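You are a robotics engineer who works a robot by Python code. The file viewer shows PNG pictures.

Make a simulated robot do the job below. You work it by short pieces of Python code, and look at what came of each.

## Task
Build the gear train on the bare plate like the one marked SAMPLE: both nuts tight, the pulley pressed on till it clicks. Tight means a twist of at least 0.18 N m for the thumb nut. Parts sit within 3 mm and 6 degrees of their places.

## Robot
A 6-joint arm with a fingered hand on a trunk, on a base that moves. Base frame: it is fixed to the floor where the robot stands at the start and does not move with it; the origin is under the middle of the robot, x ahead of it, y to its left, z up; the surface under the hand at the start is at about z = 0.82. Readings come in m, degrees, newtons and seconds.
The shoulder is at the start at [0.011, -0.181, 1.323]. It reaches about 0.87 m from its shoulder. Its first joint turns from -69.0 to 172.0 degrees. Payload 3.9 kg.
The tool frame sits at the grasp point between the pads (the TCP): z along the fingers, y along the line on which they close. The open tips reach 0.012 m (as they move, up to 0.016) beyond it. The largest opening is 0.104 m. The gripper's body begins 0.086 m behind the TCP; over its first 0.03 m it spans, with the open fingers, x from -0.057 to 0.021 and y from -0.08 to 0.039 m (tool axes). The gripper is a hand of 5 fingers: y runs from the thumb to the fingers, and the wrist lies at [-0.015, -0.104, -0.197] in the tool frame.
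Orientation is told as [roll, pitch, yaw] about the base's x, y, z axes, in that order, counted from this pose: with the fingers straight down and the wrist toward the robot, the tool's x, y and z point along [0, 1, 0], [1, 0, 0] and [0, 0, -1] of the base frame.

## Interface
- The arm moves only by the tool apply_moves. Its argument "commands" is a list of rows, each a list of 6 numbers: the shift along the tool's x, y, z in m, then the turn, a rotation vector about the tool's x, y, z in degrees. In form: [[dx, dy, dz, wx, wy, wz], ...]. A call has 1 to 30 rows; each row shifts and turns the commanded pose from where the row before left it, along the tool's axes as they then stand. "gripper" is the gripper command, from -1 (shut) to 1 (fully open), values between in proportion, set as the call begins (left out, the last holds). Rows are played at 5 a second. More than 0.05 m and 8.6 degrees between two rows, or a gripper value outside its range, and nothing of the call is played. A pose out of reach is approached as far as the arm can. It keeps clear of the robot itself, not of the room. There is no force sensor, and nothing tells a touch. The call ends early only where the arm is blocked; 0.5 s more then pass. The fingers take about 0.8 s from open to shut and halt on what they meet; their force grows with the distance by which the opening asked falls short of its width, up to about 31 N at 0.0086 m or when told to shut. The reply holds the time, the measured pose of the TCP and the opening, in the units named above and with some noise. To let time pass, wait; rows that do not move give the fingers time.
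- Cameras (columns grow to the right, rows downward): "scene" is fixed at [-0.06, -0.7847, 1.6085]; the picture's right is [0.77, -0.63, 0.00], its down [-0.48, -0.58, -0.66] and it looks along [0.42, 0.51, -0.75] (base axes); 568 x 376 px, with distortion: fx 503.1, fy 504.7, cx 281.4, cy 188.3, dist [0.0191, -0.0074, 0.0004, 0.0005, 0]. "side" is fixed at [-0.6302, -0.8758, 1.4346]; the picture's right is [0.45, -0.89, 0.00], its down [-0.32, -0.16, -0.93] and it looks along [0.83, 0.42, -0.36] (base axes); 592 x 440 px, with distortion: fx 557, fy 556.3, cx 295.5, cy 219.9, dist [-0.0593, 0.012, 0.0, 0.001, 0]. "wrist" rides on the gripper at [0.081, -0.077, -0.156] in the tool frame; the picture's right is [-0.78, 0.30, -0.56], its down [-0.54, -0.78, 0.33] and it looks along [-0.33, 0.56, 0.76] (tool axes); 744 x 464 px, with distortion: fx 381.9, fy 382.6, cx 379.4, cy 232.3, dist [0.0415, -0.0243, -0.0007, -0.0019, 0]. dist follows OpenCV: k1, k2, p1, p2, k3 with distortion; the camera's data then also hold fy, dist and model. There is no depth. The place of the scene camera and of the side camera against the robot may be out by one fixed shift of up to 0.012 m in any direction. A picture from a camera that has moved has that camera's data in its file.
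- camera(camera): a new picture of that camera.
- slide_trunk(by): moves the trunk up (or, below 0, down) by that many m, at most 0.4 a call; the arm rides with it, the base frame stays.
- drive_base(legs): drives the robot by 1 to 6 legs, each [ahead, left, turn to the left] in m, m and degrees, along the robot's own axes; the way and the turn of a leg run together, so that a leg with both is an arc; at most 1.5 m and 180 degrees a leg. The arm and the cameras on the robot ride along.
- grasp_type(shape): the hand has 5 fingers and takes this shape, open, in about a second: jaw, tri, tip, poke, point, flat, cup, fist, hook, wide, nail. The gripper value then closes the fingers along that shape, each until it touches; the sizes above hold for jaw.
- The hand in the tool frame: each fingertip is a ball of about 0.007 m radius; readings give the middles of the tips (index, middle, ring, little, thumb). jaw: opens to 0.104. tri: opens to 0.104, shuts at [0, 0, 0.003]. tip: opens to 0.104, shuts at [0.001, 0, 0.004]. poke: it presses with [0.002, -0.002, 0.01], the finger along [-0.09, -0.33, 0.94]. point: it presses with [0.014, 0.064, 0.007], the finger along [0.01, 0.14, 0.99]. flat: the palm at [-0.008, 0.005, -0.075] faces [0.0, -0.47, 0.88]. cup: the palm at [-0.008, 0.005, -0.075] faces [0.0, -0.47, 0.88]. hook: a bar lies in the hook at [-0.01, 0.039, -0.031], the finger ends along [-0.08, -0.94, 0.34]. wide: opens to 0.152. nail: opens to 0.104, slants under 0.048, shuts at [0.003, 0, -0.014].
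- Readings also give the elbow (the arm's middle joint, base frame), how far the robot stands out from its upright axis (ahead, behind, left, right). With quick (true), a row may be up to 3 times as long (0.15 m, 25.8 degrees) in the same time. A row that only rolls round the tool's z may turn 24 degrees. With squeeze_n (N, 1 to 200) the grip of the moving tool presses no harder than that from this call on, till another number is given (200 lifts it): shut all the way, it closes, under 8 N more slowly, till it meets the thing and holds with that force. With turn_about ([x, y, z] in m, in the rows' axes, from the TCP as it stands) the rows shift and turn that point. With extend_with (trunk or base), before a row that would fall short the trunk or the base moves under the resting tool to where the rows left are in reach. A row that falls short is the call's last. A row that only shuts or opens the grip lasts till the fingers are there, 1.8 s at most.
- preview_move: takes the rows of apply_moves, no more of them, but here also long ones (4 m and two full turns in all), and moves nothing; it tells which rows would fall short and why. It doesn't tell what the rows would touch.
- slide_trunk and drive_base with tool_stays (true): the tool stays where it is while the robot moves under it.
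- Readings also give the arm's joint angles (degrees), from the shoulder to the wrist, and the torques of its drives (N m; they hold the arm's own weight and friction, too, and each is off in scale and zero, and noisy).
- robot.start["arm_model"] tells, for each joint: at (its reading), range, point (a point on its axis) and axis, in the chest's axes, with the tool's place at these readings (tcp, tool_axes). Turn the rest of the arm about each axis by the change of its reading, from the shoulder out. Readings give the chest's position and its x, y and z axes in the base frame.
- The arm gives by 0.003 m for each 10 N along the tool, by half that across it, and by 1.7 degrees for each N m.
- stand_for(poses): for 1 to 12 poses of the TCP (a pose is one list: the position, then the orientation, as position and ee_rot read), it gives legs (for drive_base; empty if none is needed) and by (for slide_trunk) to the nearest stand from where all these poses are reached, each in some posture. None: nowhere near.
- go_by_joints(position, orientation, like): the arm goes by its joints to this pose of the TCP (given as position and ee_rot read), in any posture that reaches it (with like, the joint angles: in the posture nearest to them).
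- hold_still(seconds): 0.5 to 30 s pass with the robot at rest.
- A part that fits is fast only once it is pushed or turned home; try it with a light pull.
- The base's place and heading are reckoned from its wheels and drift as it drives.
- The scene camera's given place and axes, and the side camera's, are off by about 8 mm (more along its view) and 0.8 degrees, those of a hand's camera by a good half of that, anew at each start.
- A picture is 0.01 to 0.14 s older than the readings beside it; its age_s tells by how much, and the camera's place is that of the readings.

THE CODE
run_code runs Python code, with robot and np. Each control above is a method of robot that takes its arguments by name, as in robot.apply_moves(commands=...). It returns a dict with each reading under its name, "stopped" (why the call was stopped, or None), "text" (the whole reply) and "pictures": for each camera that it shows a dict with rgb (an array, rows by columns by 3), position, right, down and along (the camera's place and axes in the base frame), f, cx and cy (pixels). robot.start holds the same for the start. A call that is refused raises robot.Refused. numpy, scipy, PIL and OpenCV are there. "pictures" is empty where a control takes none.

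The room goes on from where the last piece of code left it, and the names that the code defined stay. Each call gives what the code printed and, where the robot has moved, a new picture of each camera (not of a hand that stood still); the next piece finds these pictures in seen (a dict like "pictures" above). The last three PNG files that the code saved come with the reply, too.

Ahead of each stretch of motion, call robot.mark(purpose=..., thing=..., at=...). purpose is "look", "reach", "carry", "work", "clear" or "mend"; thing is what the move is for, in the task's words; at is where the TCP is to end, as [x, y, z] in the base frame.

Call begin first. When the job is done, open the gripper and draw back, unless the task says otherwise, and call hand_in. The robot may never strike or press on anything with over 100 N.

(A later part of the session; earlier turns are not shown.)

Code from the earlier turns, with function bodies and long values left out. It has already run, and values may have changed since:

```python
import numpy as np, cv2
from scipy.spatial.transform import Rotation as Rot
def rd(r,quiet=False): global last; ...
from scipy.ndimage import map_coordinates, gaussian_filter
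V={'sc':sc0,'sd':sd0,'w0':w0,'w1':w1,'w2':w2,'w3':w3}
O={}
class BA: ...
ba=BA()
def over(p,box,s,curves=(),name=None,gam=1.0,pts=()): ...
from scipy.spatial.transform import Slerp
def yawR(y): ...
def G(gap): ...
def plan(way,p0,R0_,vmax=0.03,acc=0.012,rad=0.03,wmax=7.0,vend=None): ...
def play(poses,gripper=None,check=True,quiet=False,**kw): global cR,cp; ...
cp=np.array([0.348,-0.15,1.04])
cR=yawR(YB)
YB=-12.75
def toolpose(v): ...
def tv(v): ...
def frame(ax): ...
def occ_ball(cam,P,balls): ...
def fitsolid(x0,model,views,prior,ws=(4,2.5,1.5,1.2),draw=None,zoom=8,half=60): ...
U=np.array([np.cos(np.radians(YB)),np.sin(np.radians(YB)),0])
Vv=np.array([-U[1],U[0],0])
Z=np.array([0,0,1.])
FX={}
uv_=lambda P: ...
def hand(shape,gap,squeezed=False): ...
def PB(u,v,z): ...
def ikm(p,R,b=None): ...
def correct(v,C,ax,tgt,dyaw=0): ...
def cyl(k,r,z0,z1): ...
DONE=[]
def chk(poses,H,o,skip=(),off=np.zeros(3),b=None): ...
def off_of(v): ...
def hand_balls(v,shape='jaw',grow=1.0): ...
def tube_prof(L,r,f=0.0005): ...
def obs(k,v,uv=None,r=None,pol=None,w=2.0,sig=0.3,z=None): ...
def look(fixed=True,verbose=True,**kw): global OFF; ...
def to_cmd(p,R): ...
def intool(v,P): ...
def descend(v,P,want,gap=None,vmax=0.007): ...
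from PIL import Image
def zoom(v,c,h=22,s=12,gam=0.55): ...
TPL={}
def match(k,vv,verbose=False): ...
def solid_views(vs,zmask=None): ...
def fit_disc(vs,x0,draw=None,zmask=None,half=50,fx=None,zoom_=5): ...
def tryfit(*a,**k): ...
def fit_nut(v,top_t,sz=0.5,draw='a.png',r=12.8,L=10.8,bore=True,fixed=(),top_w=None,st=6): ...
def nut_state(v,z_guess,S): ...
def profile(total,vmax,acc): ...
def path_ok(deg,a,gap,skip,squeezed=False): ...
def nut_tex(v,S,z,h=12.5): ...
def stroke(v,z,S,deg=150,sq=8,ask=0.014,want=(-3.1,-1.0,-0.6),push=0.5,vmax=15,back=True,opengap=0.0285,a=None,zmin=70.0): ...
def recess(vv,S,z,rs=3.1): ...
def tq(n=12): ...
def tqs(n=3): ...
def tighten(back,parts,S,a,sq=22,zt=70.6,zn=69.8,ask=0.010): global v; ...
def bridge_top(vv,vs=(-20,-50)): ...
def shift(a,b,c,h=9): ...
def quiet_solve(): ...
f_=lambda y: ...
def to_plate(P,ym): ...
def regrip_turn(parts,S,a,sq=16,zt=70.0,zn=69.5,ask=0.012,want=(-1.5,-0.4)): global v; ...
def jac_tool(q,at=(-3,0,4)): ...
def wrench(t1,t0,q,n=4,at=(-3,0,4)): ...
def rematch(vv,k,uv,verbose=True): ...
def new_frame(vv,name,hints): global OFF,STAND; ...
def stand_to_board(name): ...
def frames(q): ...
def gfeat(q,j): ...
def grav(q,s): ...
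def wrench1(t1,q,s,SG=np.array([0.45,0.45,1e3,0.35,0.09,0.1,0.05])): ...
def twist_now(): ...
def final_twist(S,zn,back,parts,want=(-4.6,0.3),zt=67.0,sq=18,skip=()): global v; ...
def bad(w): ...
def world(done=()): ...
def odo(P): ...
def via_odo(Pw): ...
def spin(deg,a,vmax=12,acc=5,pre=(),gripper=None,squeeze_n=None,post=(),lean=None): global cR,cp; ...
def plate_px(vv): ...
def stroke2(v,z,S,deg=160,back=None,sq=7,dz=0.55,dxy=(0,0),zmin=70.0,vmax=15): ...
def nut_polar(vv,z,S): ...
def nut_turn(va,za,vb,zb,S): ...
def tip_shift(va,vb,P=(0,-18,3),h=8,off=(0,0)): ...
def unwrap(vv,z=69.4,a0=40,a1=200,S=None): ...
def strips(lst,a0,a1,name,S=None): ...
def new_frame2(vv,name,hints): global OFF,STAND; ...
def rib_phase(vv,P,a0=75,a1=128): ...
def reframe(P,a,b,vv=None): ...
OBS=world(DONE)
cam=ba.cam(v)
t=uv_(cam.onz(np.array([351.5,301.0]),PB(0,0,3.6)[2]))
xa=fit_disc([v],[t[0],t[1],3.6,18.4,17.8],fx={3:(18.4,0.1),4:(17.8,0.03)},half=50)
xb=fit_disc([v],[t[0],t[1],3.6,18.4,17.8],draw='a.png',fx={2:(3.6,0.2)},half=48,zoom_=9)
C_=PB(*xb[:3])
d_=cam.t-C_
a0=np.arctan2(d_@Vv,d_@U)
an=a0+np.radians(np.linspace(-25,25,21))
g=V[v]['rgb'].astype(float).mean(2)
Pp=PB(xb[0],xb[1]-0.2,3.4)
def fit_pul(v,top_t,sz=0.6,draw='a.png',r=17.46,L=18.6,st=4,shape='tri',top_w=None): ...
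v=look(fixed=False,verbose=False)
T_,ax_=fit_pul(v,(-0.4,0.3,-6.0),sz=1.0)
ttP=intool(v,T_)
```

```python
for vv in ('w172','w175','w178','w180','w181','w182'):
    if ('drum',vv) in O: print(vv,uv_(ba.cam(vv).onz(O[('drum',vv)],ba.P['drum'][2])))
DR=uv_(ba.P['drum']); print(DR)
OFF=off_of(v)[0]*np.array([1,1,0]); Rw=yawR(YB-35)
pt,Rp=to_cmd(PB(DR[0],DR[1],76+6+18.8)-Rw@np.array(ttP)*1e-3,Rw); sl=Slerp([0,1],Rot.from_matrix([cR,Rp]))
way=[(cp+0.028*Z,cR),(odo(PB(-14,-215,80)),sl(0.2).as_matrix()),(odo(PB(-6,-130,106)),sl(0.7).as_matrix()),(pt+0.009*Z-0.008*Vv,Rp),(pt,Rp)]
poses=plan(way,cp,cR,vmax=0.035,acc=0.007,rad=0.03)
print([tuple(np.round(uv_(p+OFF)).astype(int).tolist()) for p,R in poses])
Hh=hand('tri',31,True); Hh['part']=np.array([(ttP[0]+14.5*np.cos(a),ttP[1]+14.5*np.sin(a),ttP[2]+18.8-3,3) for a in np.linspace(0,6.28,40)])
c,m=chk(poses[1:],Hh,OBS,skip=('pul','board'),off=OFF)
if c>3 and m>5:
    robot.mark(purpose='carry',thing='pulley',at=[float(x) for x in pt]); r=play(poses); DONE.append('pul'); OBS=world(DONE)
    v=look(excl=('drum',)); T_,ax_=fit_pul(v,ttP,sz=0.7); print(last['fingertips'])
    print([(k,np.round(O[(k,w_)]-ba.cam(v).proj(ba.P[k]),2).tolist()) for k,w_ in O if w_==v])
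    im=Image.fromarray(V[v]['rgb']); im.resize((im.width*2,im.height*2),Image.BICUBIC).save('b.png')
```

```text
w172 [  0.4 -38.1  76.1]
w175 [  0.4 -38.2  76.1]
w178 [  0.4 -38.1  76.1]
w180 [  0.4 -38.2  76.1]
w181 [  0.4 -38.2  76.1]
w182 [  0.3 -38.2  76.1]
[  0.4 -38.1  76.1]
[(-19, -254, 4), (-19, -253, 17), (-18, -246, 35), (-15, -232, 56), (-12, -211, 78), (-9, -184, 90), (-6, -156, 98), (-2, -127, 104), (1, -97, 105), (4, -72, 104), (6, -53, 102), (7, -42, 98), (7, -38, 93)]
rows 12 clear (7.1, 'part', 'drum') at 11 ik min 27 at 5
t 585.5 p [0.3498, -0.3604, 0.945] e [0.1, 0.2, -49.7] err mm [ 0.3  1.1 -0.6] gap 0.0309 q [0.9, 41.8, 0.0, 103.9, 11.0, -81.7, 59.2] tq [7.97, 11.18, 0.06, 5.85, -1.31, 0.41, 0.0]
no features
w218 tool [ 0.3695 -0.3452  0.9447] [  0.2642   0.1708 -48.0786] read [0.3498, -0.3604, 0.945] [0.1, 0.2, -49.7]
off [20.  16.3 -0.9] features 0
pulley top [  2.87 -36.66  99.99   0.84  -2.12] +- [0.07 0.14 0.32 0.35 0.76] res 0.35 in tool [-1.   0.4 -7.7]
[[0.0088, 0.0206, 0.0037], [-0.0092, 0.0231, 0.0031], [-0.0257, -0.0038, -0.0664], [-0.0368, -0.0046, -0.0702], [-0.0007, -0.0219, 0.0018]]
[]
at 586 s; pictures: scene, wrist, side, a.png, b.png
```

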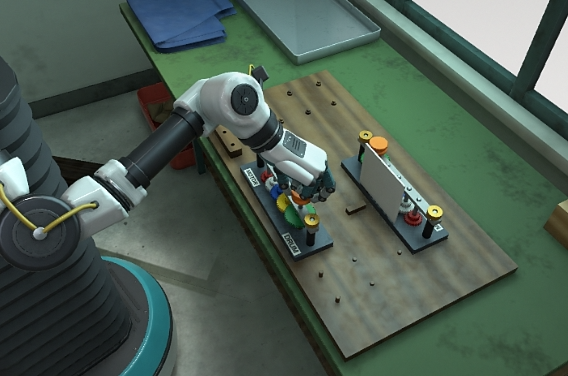

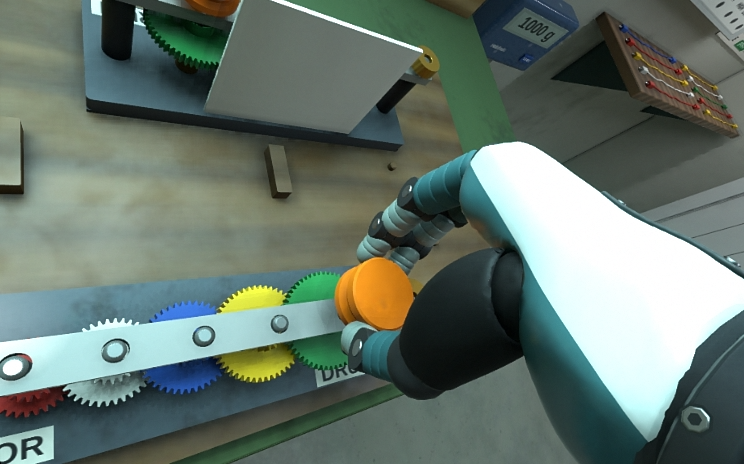

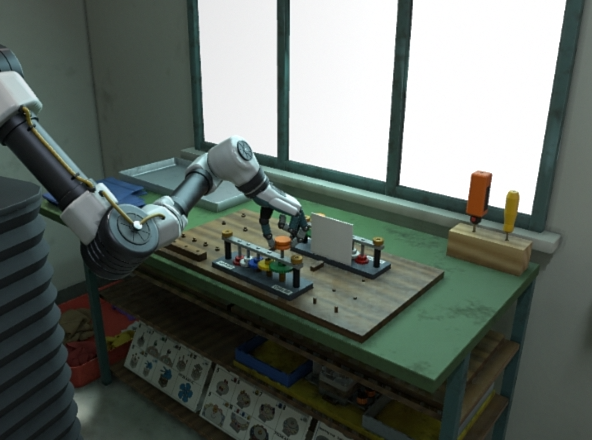

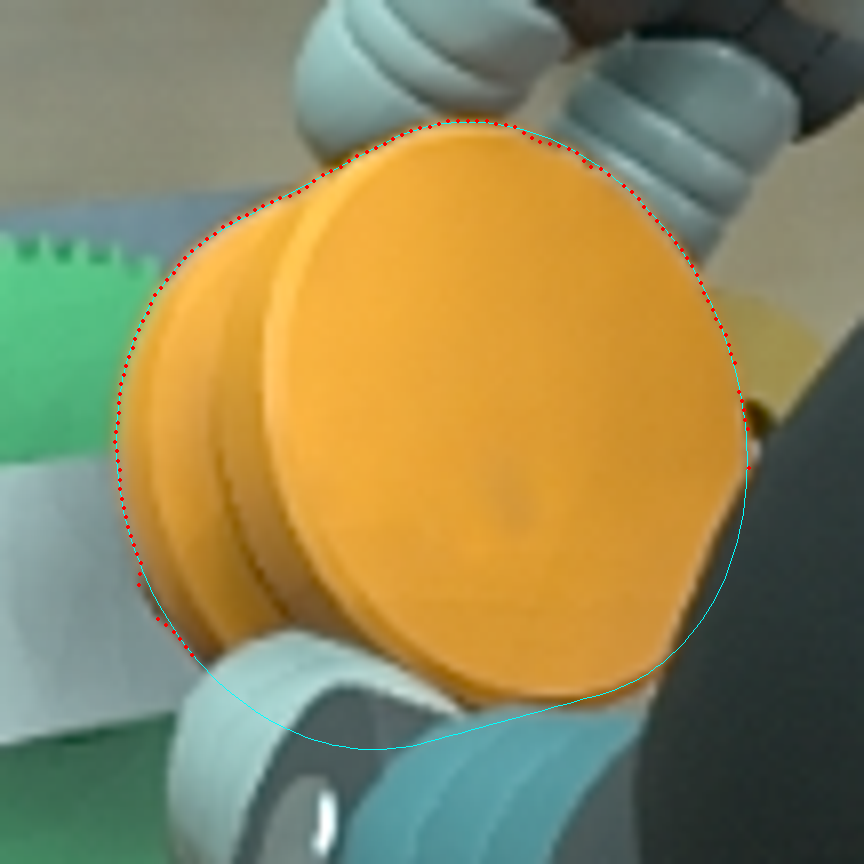

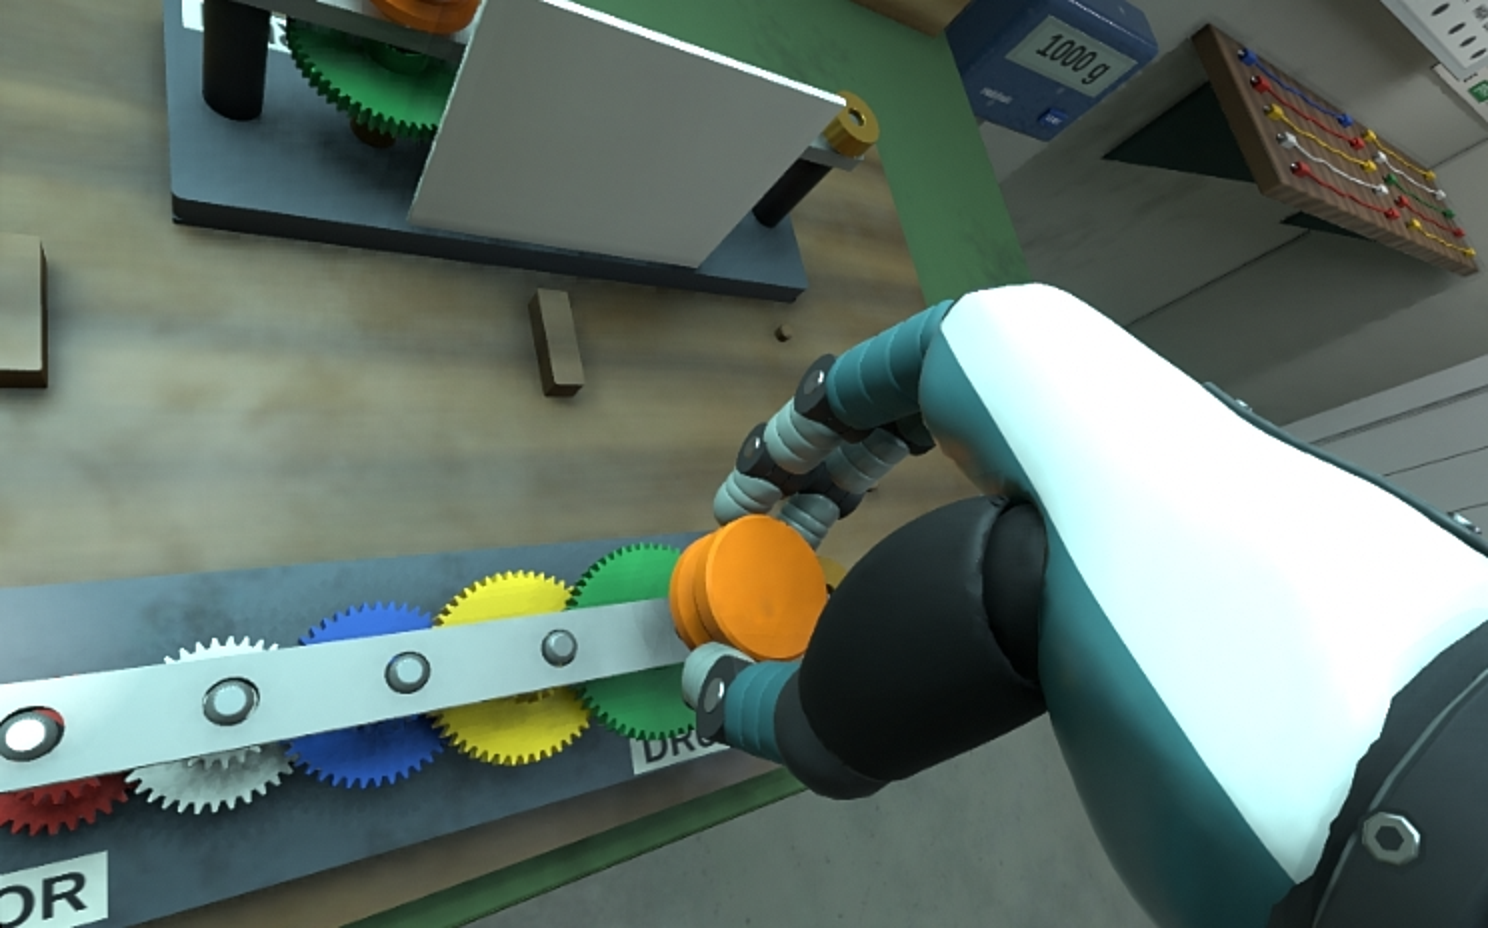

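```python
cam=ba.cam(v); print({k:np.round(cam.proj(ba.P[k]),1).tolist() for k in ('B2','B3','B4','LM2','LD1','drum')})
for k,uv in (('B2',(115,350)),('B3',(203.5,335.5)),('B4',(279.5,323.5))): obs(k,v,uv,w=2)
quiet_solve()
for k in TPL: match(k,v,True)
quiet_solve(); tv(v); cam=ba.cam(v)
print([(k,np.round(O[(k,w_)]-cam.proj(ba.P[k]),2).tolist()) for k,w_ in O if w_==v])
def ring(P,r): return np.array([P+r*1e-3*(np.cos(a)*U+np.sin(a)*Vv) for a in np.linspace(0,6.29,50)])
cur=[cam.proj(ring(ba.P[k],2.65)) for k in ('B2','B3','B4')]+[cam.proj(ring(PB(DR[0],DR[1],56.8),4.6)),cam.proj(ring(PB(0.7,-79.2,69.4),12.75)),cam.proj(ring(PB(0.7,-79.2,69.4),4.5))]
cur+=[cam.proj(np.array([PB(u_,vv_,56.8) for vv_ in np.linspace(-40,110,20)])) for u_ in (-9,9)]
over(V[v],(90,250,440,400),4,cur,name='a.png',pts=[cam.proj(ba.P['LD1'])])
T_,ax_=fit_pul(v,ttP,sz=0.7,draw=None)
```

```text
{'B2': [115.3, 350.9], 'B3': [205.3, 336.0], 'B4': [281.4, 324.3], 'LM2': [19.4, 452.1], 'LD1': [330.8, 371.9], 'drum': [362.6, 306.1]}
B2 w218 [114.62 349.83] d [-0.38 -0.17] r 2.60 rms 0.26 s 55 [ 0.1 67.1 59.9]
B3 w218 [204.51 334.93] d [ 1.01 -0.57] r 2.55 rms 0.24 s 56 [ 0.3 35.1 60. ]
B4 w218 [280.28 321.72] d [ 0.78 -1.78] r 2.88 rms 0.43 s 36 [ 0.7  0.6 60. ]
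w218 tool [ 0.369  -0.3453  0.9447] [  0.2591   0.1765 -48.1012] read [0.3498, -0.3604, 0.945] [0.1, 0.2, -49.7]
[('B2', [0.03, 0.04]), ('B3', [-0.05, -0.0]), ('B4', [-0.29, -1.5])]
pulley top [  2.36 -36.89  99.97   0.79  -1.89] +- [0.07 0.14 0.3  0.35 0.74] res 0.37 in tool [-1.   0.4 -7.7]
at 586 s; pictures: a.png
```

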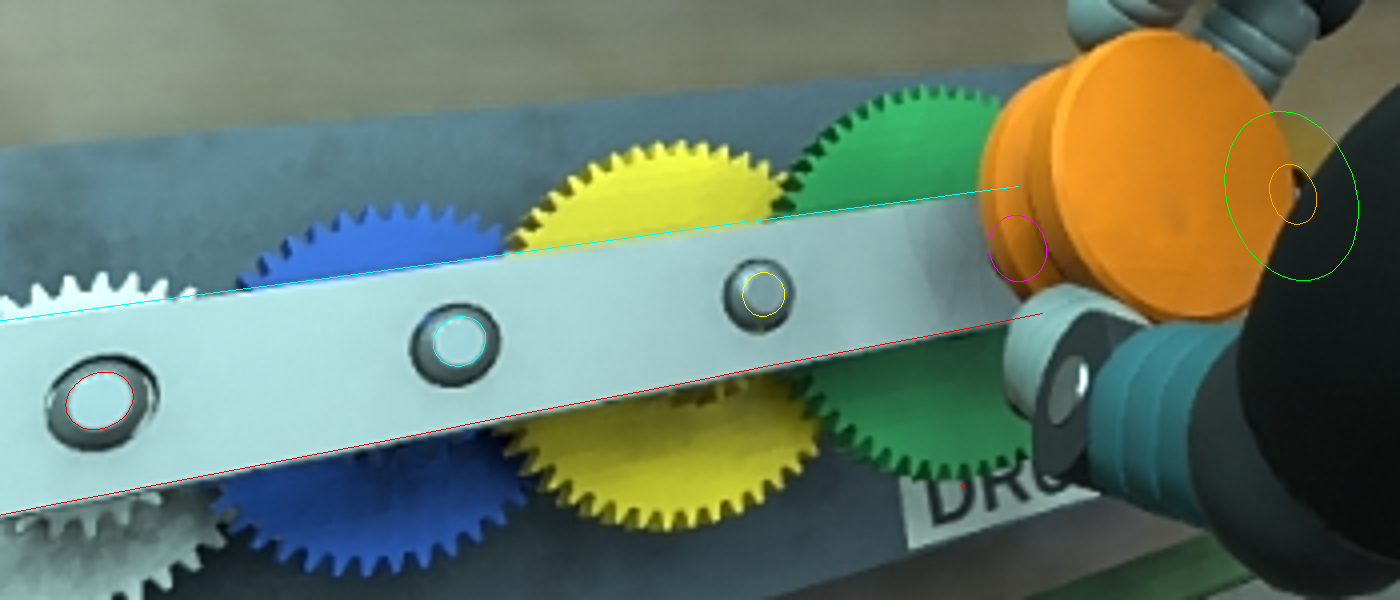

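```python
O.pop(('B4',v)); quiet_solve(); T_,ax_=fit_pul(v,ttP,sz=0.7,draw=None); ttP=intool(v,T_); vH=v
Cb=T_-ax_*18.6e-3; print('bottom',uv_(Cb))
pa,Ra=correct(v,Cb,Z+(ax_-Z)*0.8,PB(DR[0],DR[1],78.5)); pb=pa-0.0075*Z; print((pa-cp)*1e3)
robot.mark(purpose='carry',thing='pulley',at=[float(x) for x in pb])
r=play(plan([(pa,Ra)],cp,cR,vmax=0.0025,acc=0.005)+plan([(pb,Ra)],pa,Ra,vmax=0.0028,acc=0.005)); wq=twist_now()
def relook():
    vv=look(fixed=False,verbose=False,excl=('drum','B4')); cam=ba.cam(vv)
    for k in ('B2','B3'):
        if (k,vv) not in O: obs(k,vv,cam.proj(ba.P[k]),w=2.5)
    quiet_solve(); print([(k,np.round(O[(k,w_)]-ba.cam(vv).proj(ba.P[k]),2).tolist()) for k,w_ in O if w_==vv],'tool',uv_(toolpose(vv)[0]),'cmd z %.2f'%uv_(cp)[2]); return vv
v=relook(); T_,ax_=fit_pul(v,ttP,sz=1.5)
```

```text
pulley top [  2.45 -36.87 100.04   0.87  -2.1 ] +- [0.07 0.14 0.31 0.35 0.75] res 0.35 in tool [-1.   0.4 -7.7]
bottom [  2.2 -36.2  81.6]
[-2.2009 -1.1347 -2.9613]
t 586.8 p [0.3478, -0.3616, 0.9372] e [-0.9, -1.7, -49.6] err mm [0.5 1.  2. ] gap 0.031 q [0.1, 40.0, 0.0, 103.0, 7.2, -80.1, 58.7] tq [6.43, 9.95, -0.08, 3.74, -0.98, 0.06, -0.08]
   F [-1.   2.7  5.3] twist 0.00 tips [[8.8, 20.6, 3.7], [-9.0, 22.5, 3.0], [-0.7, -21.9, 1.8]]
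no features
w219 tool [ 0.3673 -0.3457  0.9361] [ -0.8312  -1.6664 -47.862 ] read [0.3478, -0.3616, 0.9372] [-0.9, -1.7, -49.6]
off [20.  16.9  0.9] features 0
B2 w219 [109.33 340.99] d [-1.36 -1.45] r 3.07 rms 0.45 s 59 [ 0.3 67.2 59.9]
B3 w219 [203.71 328.15] d [-2.31 -0.16] r 2.57 rms 0.25 s 60 [ 0.  35.7 59.9]
[('B2', [0.03, -0.12]), ('B3', [-1.08, 0.92])] tool [  0.6 -36.9  83.9] cmd z 82.90
pulley top [ -0.05 -38.05  91.37  -1.29  -0.74] +- [0.1  0.2  0.46 0.37 0.92] res 0.39 in tool [-1.5  0.3 -7.6]
at 587 s; pictures: scene, wrist, side, a.png
```

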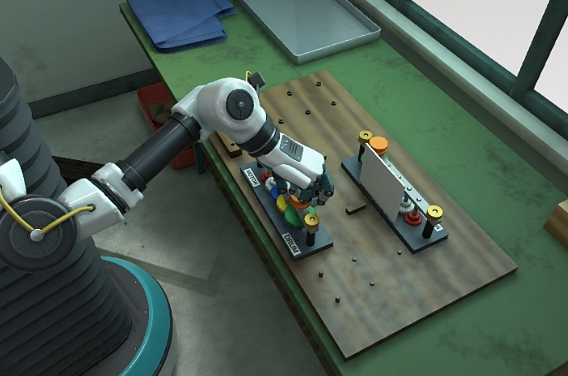

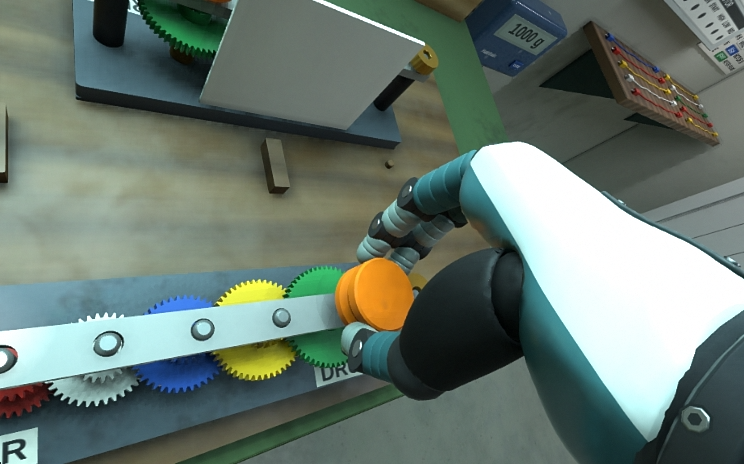

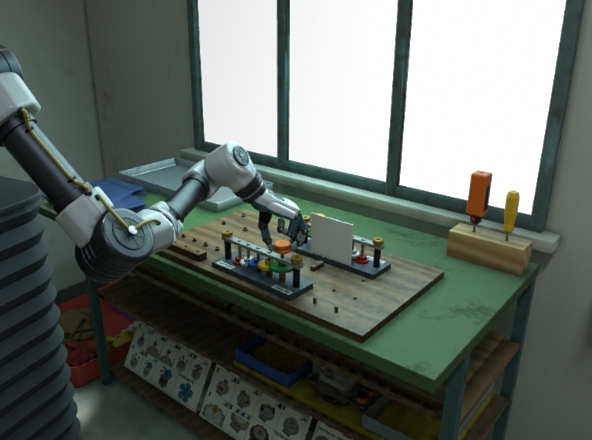

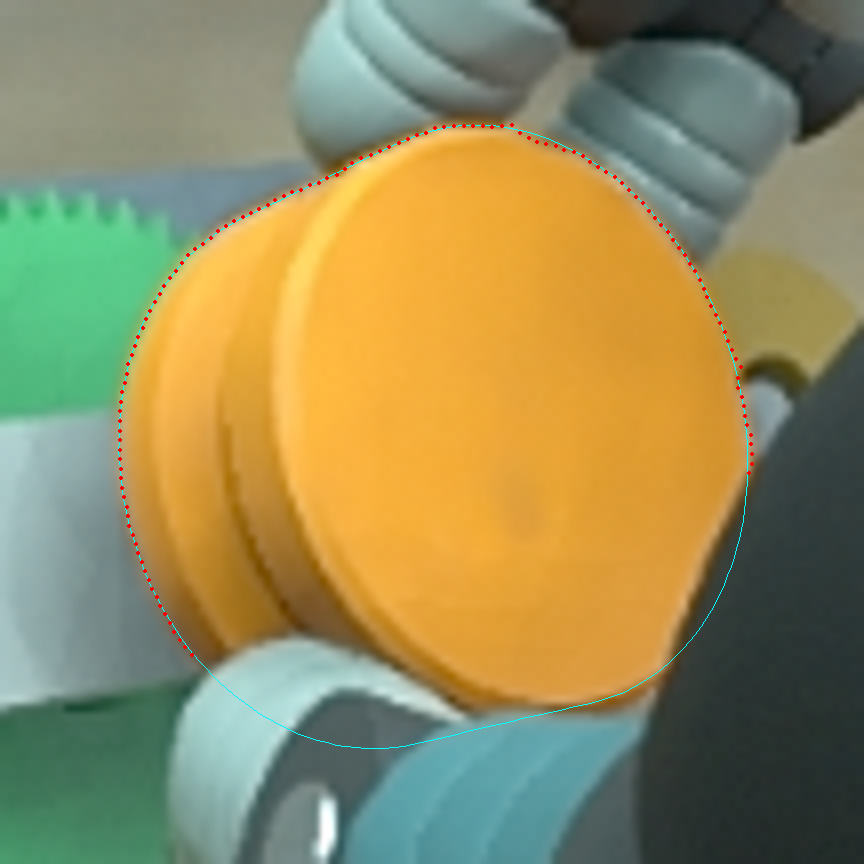

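```python
def pul_z(vv):
    T_,a_=fit_pul(vv,ttP,sz=2.0,st=1.0); return uv_(T_),intool(vv,T_)
robot.mark(purpose='work',thing='pulley',at=[float(x) for x in cp-0.008*Z])
pn=cp+cR@np.array([0.2,-0.5,0])*1e-3-0.0035*Z
r=play([(0.5*(cp+pn),cR),(pn,cR)],gripper=-1,squeeze_n=24); wq=twist_now(); v=relook(); pz,pt_=pul_z(v); PH=[(round(float(wq[2]),1),pz[2])]
for i in range(3):
    if pz[2]<84.8 or wq[2]>27 or np.linalg.norm(wq[:2])>9 or pt_[2]<-11.5: break
    pn=cp-0.003*Z; r=play([(0.5*(cp+pn),cR),(pn,cR)]); wq=twist_now(); v=relook(); pz,pt_=pul_z(v); PH.append((round(float(wq[2]),1),pz[2]))
print(PH)
```

```text
t 587.4 p [0.3473, -0.3604, 0.9356] e [-0.8, -1.8, -49.6] err mm [0.2 1.7 3.9] gap 0.0287 q [-0.1, 40.1, 0.0, 103.0, 7.2, -79.8, 58.9] tq [4.45, 8.74, 0.42, 3.14, -0.76, -0.15, -0.07]
   F [-1.3  2.4  8. ] twist 0.03 tips [[9.7, 20.6, 3.9], [-9.0, 22.5, 3.0], [-0.7, -21.9, 1.8]]
w220 tool [ 0.3665 -0.3465  0.9362] [ -0.7995  -1.7316 -47.9631] read [0.3473, -0.3604, 0.9356] [-0.8, -1.8, -49.6]
off [19.4 15.6  4.5] features 1
B2 w220 [106.94 341.95] d [-0.26  0.18] r 2.58 rms 0.22 s 61 [-0.3 66.9 59.9]
[('B3', [0.11, -0.04]), ('B2', [-0.05, 0.06])] tool [  0.5 -37.6  83.8] cmd z 79.40
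pulley top [ -0.14 -38.92  91.47  -2.12  -2.09] +- [0.12 0.23 0.53 0.38 0.97] res 0.34 in tool [-1.6  0.5 -7.8]
t 588.1 p [0.3484, -0.3612, 0.9296] e [-0.9, -1.7, -49.6] err mm [1.3 0.9 0.9] gap 0.0271 q [-0.2, 39.4, 0.0, 102.4, 6.7, -79.2, 58.6] tq [6.22, 10.19, 0.39, 3.75, -1.32, -0.14, -0.14]
   F [-2.4  2.7  4.3] twist -0.01 tips [[9.5, 19.3, 2.6], [-7.7, 22.7, 3.1], [-1.3, -22.6, 3.2]]
no features
w221 tool [ 0.3669 -0.3463  0.9295] [ -0.7529  -1.5726 -47.9666] read [0.3484, -0.3612, 0.9296] [-0.9, -1.7, -49.6]
off [19.8 15.8  0.8] features 0
B2 w221 [108.44 339.46] d [-1.31 -0.35] r 2.58 rms 0.20 s 61 [-0.1 67.2 59.9]
B3 w221 [207.22 325.02] d [-1.12 -0.41] r 2.58 rms 0.24 s 55 [ 0.  35.2 59.9]
[('B2', [0.0, 0.03]), ('B3', [-0.05, -0.05])] tool [  0.6 -37.5  77.3] cmd z 76.40
pulley top [  0.08 -38.17  84.79  -1.9   -0.39] +- [0.09 0.19 0.43 0.37 0.78] res 0.36 in tool [-0.9  0.1 -7.7]
t 588.7 p [0.3484, -0.3611, 0.9288] e [-0.9, -1.7, -49.6] err mm [1.3 1.  3.1] gap 0.0271 q [-0.1, 39.2, 0.0, 102.1, 6.5, -78.9, 58.5] tq [5.06, 9.64, 0.03, 3.66, -0.77, -0.21, -0.12]
   F [-1.6  1.3  5.9] twist -0.00 tips [[9.8, 20.6, 4.3], [-7.7, 22.7, 3.1], [-1.1, -20.4, 2.6]]
no features
w222 tool [ 0.3671 -0.346   0.9287] [ -0.8083  -1.6356 -47.8633] read [0.3484, -0.3611, 0.9288] [-0.9, -1.7, -49.6]
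off [19.9 16.1  3. ] features 0
B2 w222 [109.8  338.32] d [-0.95 -0.77] r 2.57 rms 0.23 s 60 [ 0.  67.1 59.9]
B3 w222 [208.81 324.01] d [-0.7  -0.88] r 2.60 rms 0.22 s 59 [ 0.2 35.1 59.9]
[('B2', [-0.03, 0.06]), ('B3', [0.01, -0.12])] tool [  0.6 -37.2  76.3] cmd z 73.40
pulley top [  0.73 -37.93  83.43  -0.57   1.23] +- [0.09 0.19 0.44 0.41 0.92] res 0.38 in tool [-0.7  0.7 -7.2]
[(8.0, np.float64(91.6)), (4.3, np.float64(85.0)), (5.9, np.float64(83.6))]
at 589 s; pictures: scene, wrist, side, a.png
```

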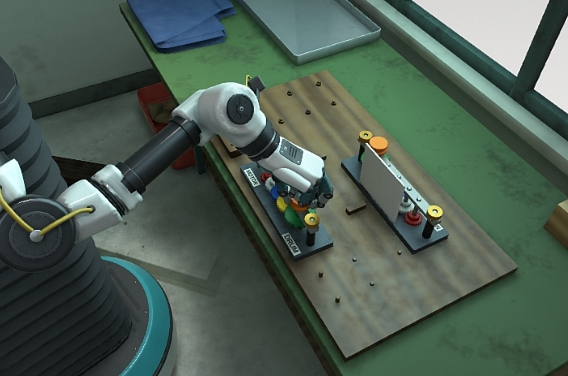

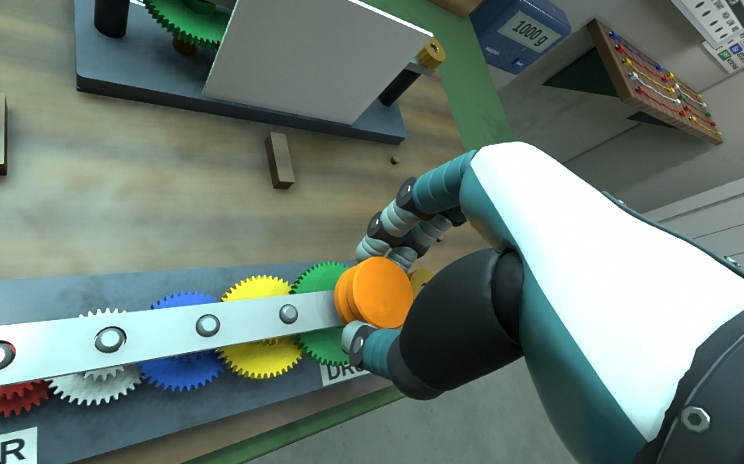

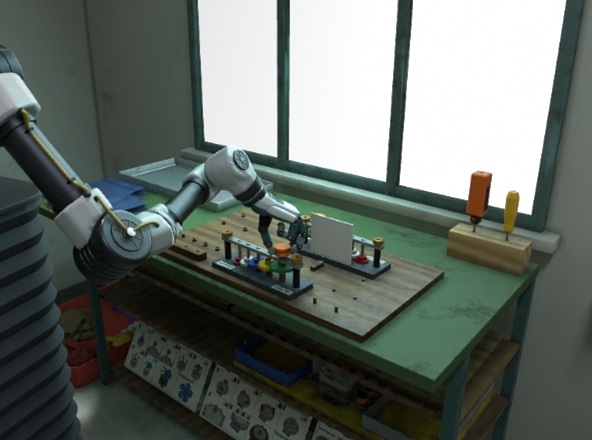

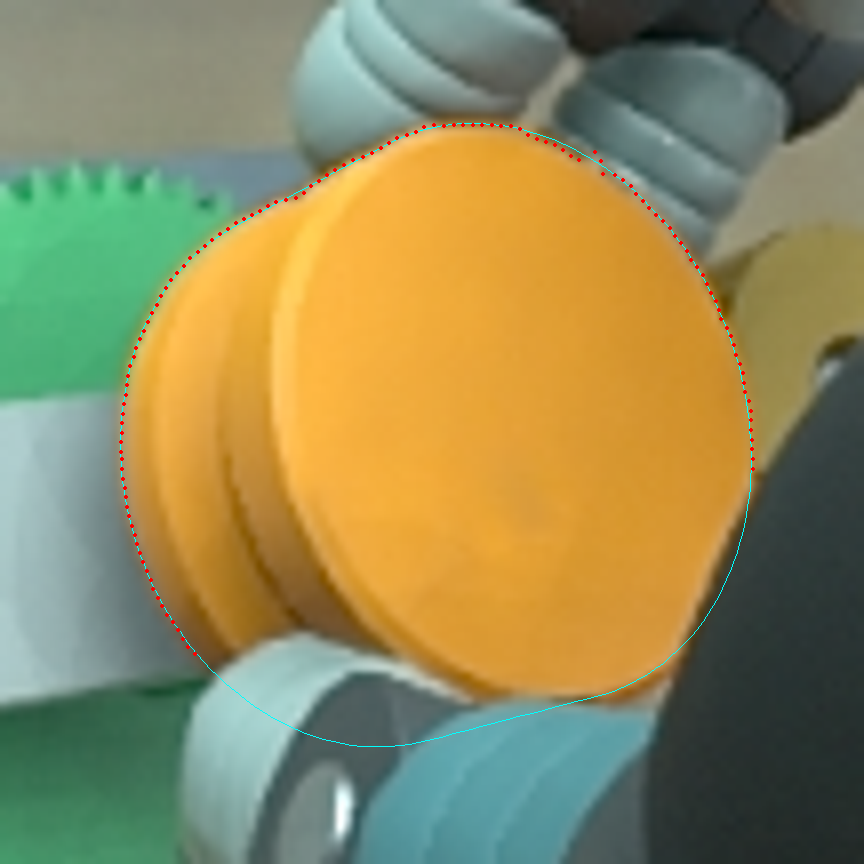

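```python
robot.mark(purpose='work',thing='pulley',at=[float(x) for x in cp-0.002*Z])
pn=cp-0.006*Z; r=play([(cp-0.003*Z,cR),(pn,cR)]); wq=twist_now(); v=relook(); pz,pt_=pul_z(v); PH.append((round(float(wq[2]),1),pz[2])); print(PH)
```

```text
t 589.3 p [0.3474, -0.3617, 0.9279] e [-0.8, -1.9, -49.5] err mm [0.3 0.4 8.2] gap 0.0272 q [0.0, 38.9, 0.0, 101.6, 6.1, -78.4, 58.4] tq [2.57, 5.4, -0.03, 0.86, 0.36, -0.57, -0.19]
   F [-0.6  2.  15.2] twist -0.02 tips [[9.8, 20.6, 4.3], [-7.7, 22.7, 3.1], [-1.1, -20.4, 2.6]]
no features
w223 tool [ 0.3674 -0.3455  0.9277] [ -0.7521  -1.8903 -47.7681] read [0.3474, -0.3617, 0.9279] [-0.8, -1.9, -49.5]
off [20.2 16.6  8.1] features 0
B2 w223 [110.37 337.89] d [-2.66 -0.6 ] r 2.55 rms 0.24 s 62 [ 0.  67.6 59.9]
B3 w223 [209.73 323.78] d [-2.03 -0.69] r 2.59 rms 0.22 s 57 [ 0.2 35.6 59.8]
[('B2', [-0.06, 0.04]), ('B3', [-0.02, -0.09])] tool [  0.8 -37.   75.5] cmd z 67.40
pulley top [  0.79 -37.85  83.64  -0.56   0.54] +- [0.11 0.21 0.45 0.39 0.84] res 0.39 in tool [-0.8  0.8 -8.3]
[(8.0, np.float64(91.6)), (4.3, np.float64(85.0)), (5.9, np.float64(83.6)), (15.2, np.float64(83.8))]
at 589 s; pictures: scene, wrist, side, a.png
```

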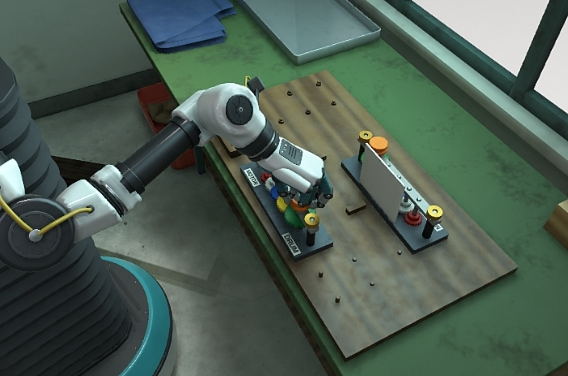

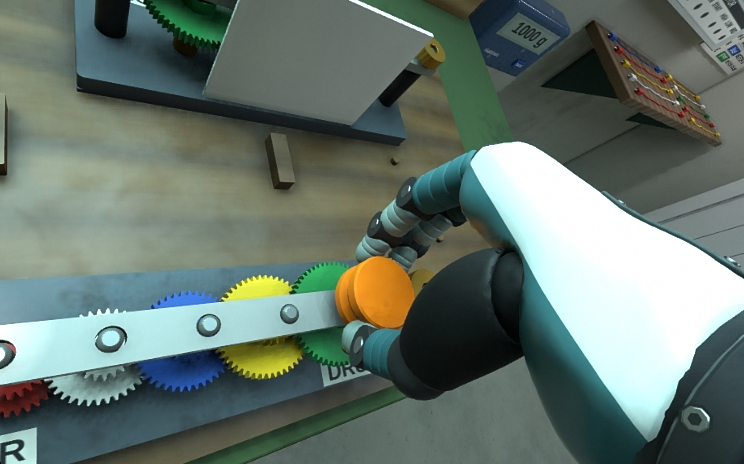

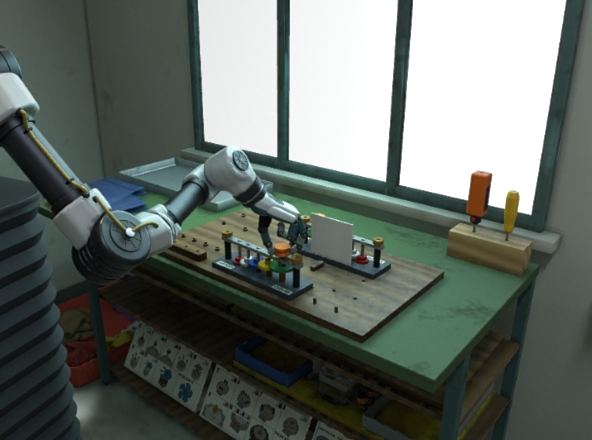

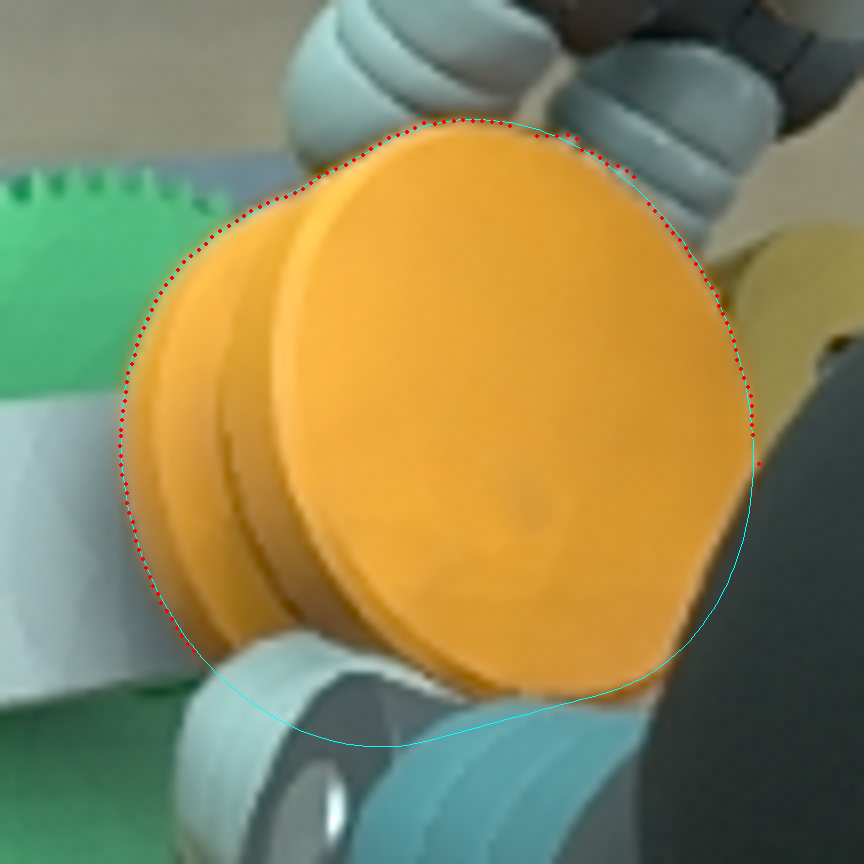

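```python
dz=(79.4-uv_(cp)[2])*1e-3
robot.mark(purpose='work',thing='pulley',at=[float(x) for x in cp+dz*Z])
p0_=cp.copy(); r=play([(p0_+dz*f*Z,cR) for f in (0.35,0.7,0.9,1.0)]); wq=twist_now(); v=relook(); pz,pt_=pul_z(v); PH.append((round(float(wq[2]),1),pz[2])); print(PH)
```

```text
t 590.4 p [0.3479, -0.3614, 0.93] e [-1.0, -1.2, -49.6] err mm [ 0.8  0.7 -1.7] gap 0.0272 q [-0.2, 39.6, 0.0, 102.5, 7.1, -79.5, 58.6] tq [7.35, 12.26, 0.71, 6.54, -2.22, -0.1, -0.04]
   F [-3.4 -0.5 -3.9] twist 0.08 tips [[9.8, 20.6, 4.3], [-7.7, 22.7, 3.1], [-0.1, -20.8, 2.9]]
no features
w224 tool [ 0.366  -0.3461  0.9293] [ -0.9281  -1.1872 -47.8761] read [0.3479, -0.3614, 0.93] [-1.0, -1.2, -49.6]
off [18.8 16.  -2.4] features 0
B2 w224 [109.12 336.12] d [-0.25 -0.09] r 3.10 rms 0.49 s 65 [-0.2 67.  59.8]
B3 w224 [207.65 323.7 ] d [-0.22  1.33] r 2.61 rms 0.23 s 63 [-0.7 35.  59.8]
[('B2', [-0.01, -0.12]), ('B3', [-0.03, 1.25])] tool [ -0.1 -37.3  77.1] cmd z 79.40
pulley top [  0.31 -37.91  83.39  -0.43   1.16] +- [0.1  0.21 0.49 0.45 1.04] res 0.44 in tool [-0.3  0.8 -6.5]
[(8.0, np.float64(91.6)), (4.3, np.float64(85.0)), (5.9, np.float64(83.6)), (15.2, np.float64(83.8)), (-3.9, np.float64(83.6))]
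at 590 s; pictures: scene, wrist, side, a.png
```

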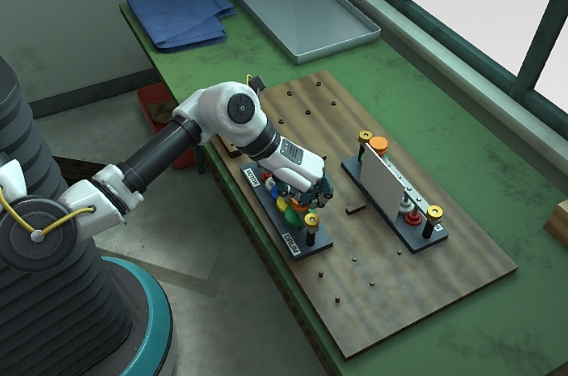

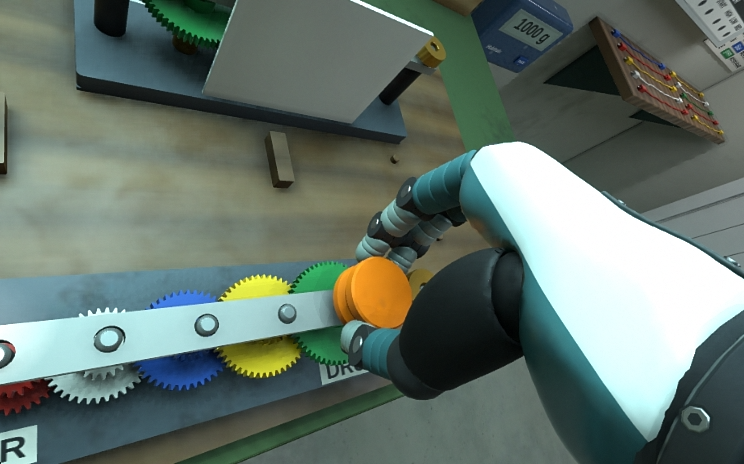

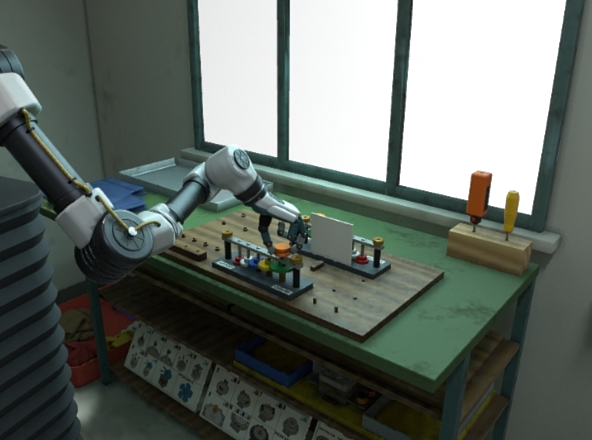

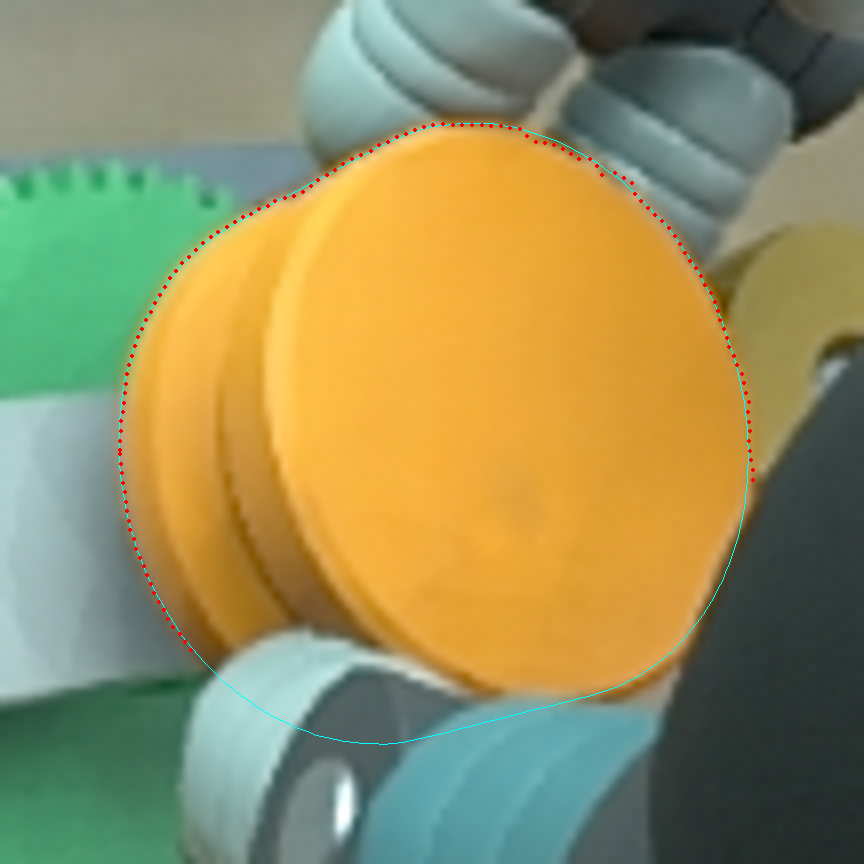

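```python
OFF=off_of(v)[0]*np.array([1,1,0]); OBS['pulD']=cyl('drum',17.8,65,84)
pe,Re=to_cmd(PB(-70,-10,190),yawR(YB-25))
poses=plan([(cp+0.04*Z,cR),(pe,Re)],cp,cR,vmax=0.035,acc=0.008,rad=0.03)
print([tuple(np.round(uv_(p+OFF)).astype(int).tolist()) for p,R in poses])
c,m=chk([(cp,cR)]+poses,hand('tri',48),OBS,skip=('drum',),off=OFF)
if c>2 and m>5:
    robot.mark(purpose='clear',thing='pulley',at=[float(x) for x in pe])
    r=play([(cp,cR)]*3+poses,gripper=G(0.050))
    v=look()
    im=Image.fromarray(V[v]['rgb']); im.resize((im.width*2,im.height*2),Image.BICUBIC).save('a.png')
    s_=FX[v][1]; Image.fromarray(zoom(s_,(330,255),h=130,s=5,gam=0.7)).save('b.png')
    s_=FX[v][0]; Image.fromarray(zoom(s_,(340,190),h=120,s=5,gam=0.7)).save('c.png')
```

```text
[(0, -37, 86), (0, -37, 101), (-6, -35, 122), (-24, -27, 144), (-42, -19, 163), (-56, -14, 177), (-65, -10, 186), (-69, -8, 190)]
rows 9 clear (6.3, 'thumb', 'pulD') at 0 ik min -50 at 5
at 590 s; pictures: none, as the robot has not moved
```

```python
for P_,y_ in (((-70,-10,190),-25),((-40,-60,170),-35),((-30,-90,180),-45),((-20,-40,190),-35),((0,-38,200),-35),((-40,-120,180),-50),((-50,-100,160),-45)):
    pe,Re=to_cmd(PB(*P_),yawR(YB+y_)); ps=plan([(cp+0.04*Z,cR),(pe,Re)],cp,cR,vmax=0.035,acc=0.008,rad=0.03)
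    print(P_,y_,[round(float(ikm(p,R)[0])) for p,R in ps],np.round(ikm(pe,Re)[1]))
```

```text
(-70, -10, 190) -25 [35, 33, 31, 22, -50, -50, -50, -50] [-23.  82. 132.  36. -76.  89.]
(-40, -60, 170) -35 [35, 33, 31, 23, -50, -50, -50] [-20.  78. 120.  35. -76.  88.]
(-30, -90, 180) -45 [35, 33, 31, 29, 13, -50, -50, -50] [-13.  73. 116.  35. -84.  88.]
(-20, -40, 190) -35 [35, 33, 31, 28, 17, 0, -50] [-14.  77. 120.  35. -79.  85.]
(0, -38, 200) -35 [35, 33, 30, 27, 25, 21, 20] [  1.  60. 115.  28. -91.  68.]
(-40, -120, 180) -50 [35, 33, 31, 30, 12, -50, -50, -50, -50] [-25.  89. 115.  44. -74. 103.]
(-50, -100, 160) -45 [35, 33, 31, 26, -50, -50, -50, -50] [-14.  67. 117.  32. -86.  85.]
at 590 s; pictures: none, as the robot has not moved
```

```python
pe,Re=to_cmd(PB(2,-38,190),yawR(YB-35))
poses=plan([(cp+0.04*Z,cR),(pe,Re)],cp,cR,vmax=0.03,acc=0.008,rad=0.03)
c,m=chk([(cp,cR)]+poses,hand('tri',48),OBS,skip=('drum',),off=OFF)
if c>2 and m>5:
    robot.mark(purpose='clear',thing='pulley',at=[float(x) for x in pe])
    r=play([(cp,cR)]*3+poses,gripper=G(0.050))
    v=look()
    im=Image.fromarray(V[v]['rgb']); im.resize((im.width*2,im.height*2),Image.BICUBIC).save('a.png')
    s_=FX[v][1]; Image.fromarray(zoom(s_,(330,255),h=130,s=5,gam=0.7)).save('b.png')
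    s_=FX[v][0]; Image.fromarray(zoom(s_,(340,190),h=120,s=5,gam=0.7)).save('c.png')
```

```text
rows 8 clear (6.3, 'thumb', 'pulD') at 0 ik min 23 at 7
t 593.7 p [0.3475, -0.3642, 1.0424] e [-0.3, -0.2, -49.9] err mm [-1.5 -0.9 -0. ] gap 0.0503 q [3.8, 54.9, 0.0, 113.6, 23.5, -92.3, 64.5] tq [7.84, 11.79, 0.18, 3.81, -1.36, 0.19, -0.13]
no features
w225 tool [ 0.3671 -0.3489  1.041 ] [ -0.0285  -0.2587 -48.1403] read [0.3475, -0.3642, 1.0424] [-0.3, -0.2, -49.9]
off [18.1 14.4 -1.4] features 2
at 594 s; pictures: scene, wrist, side, a.png, b.png, c.png
```

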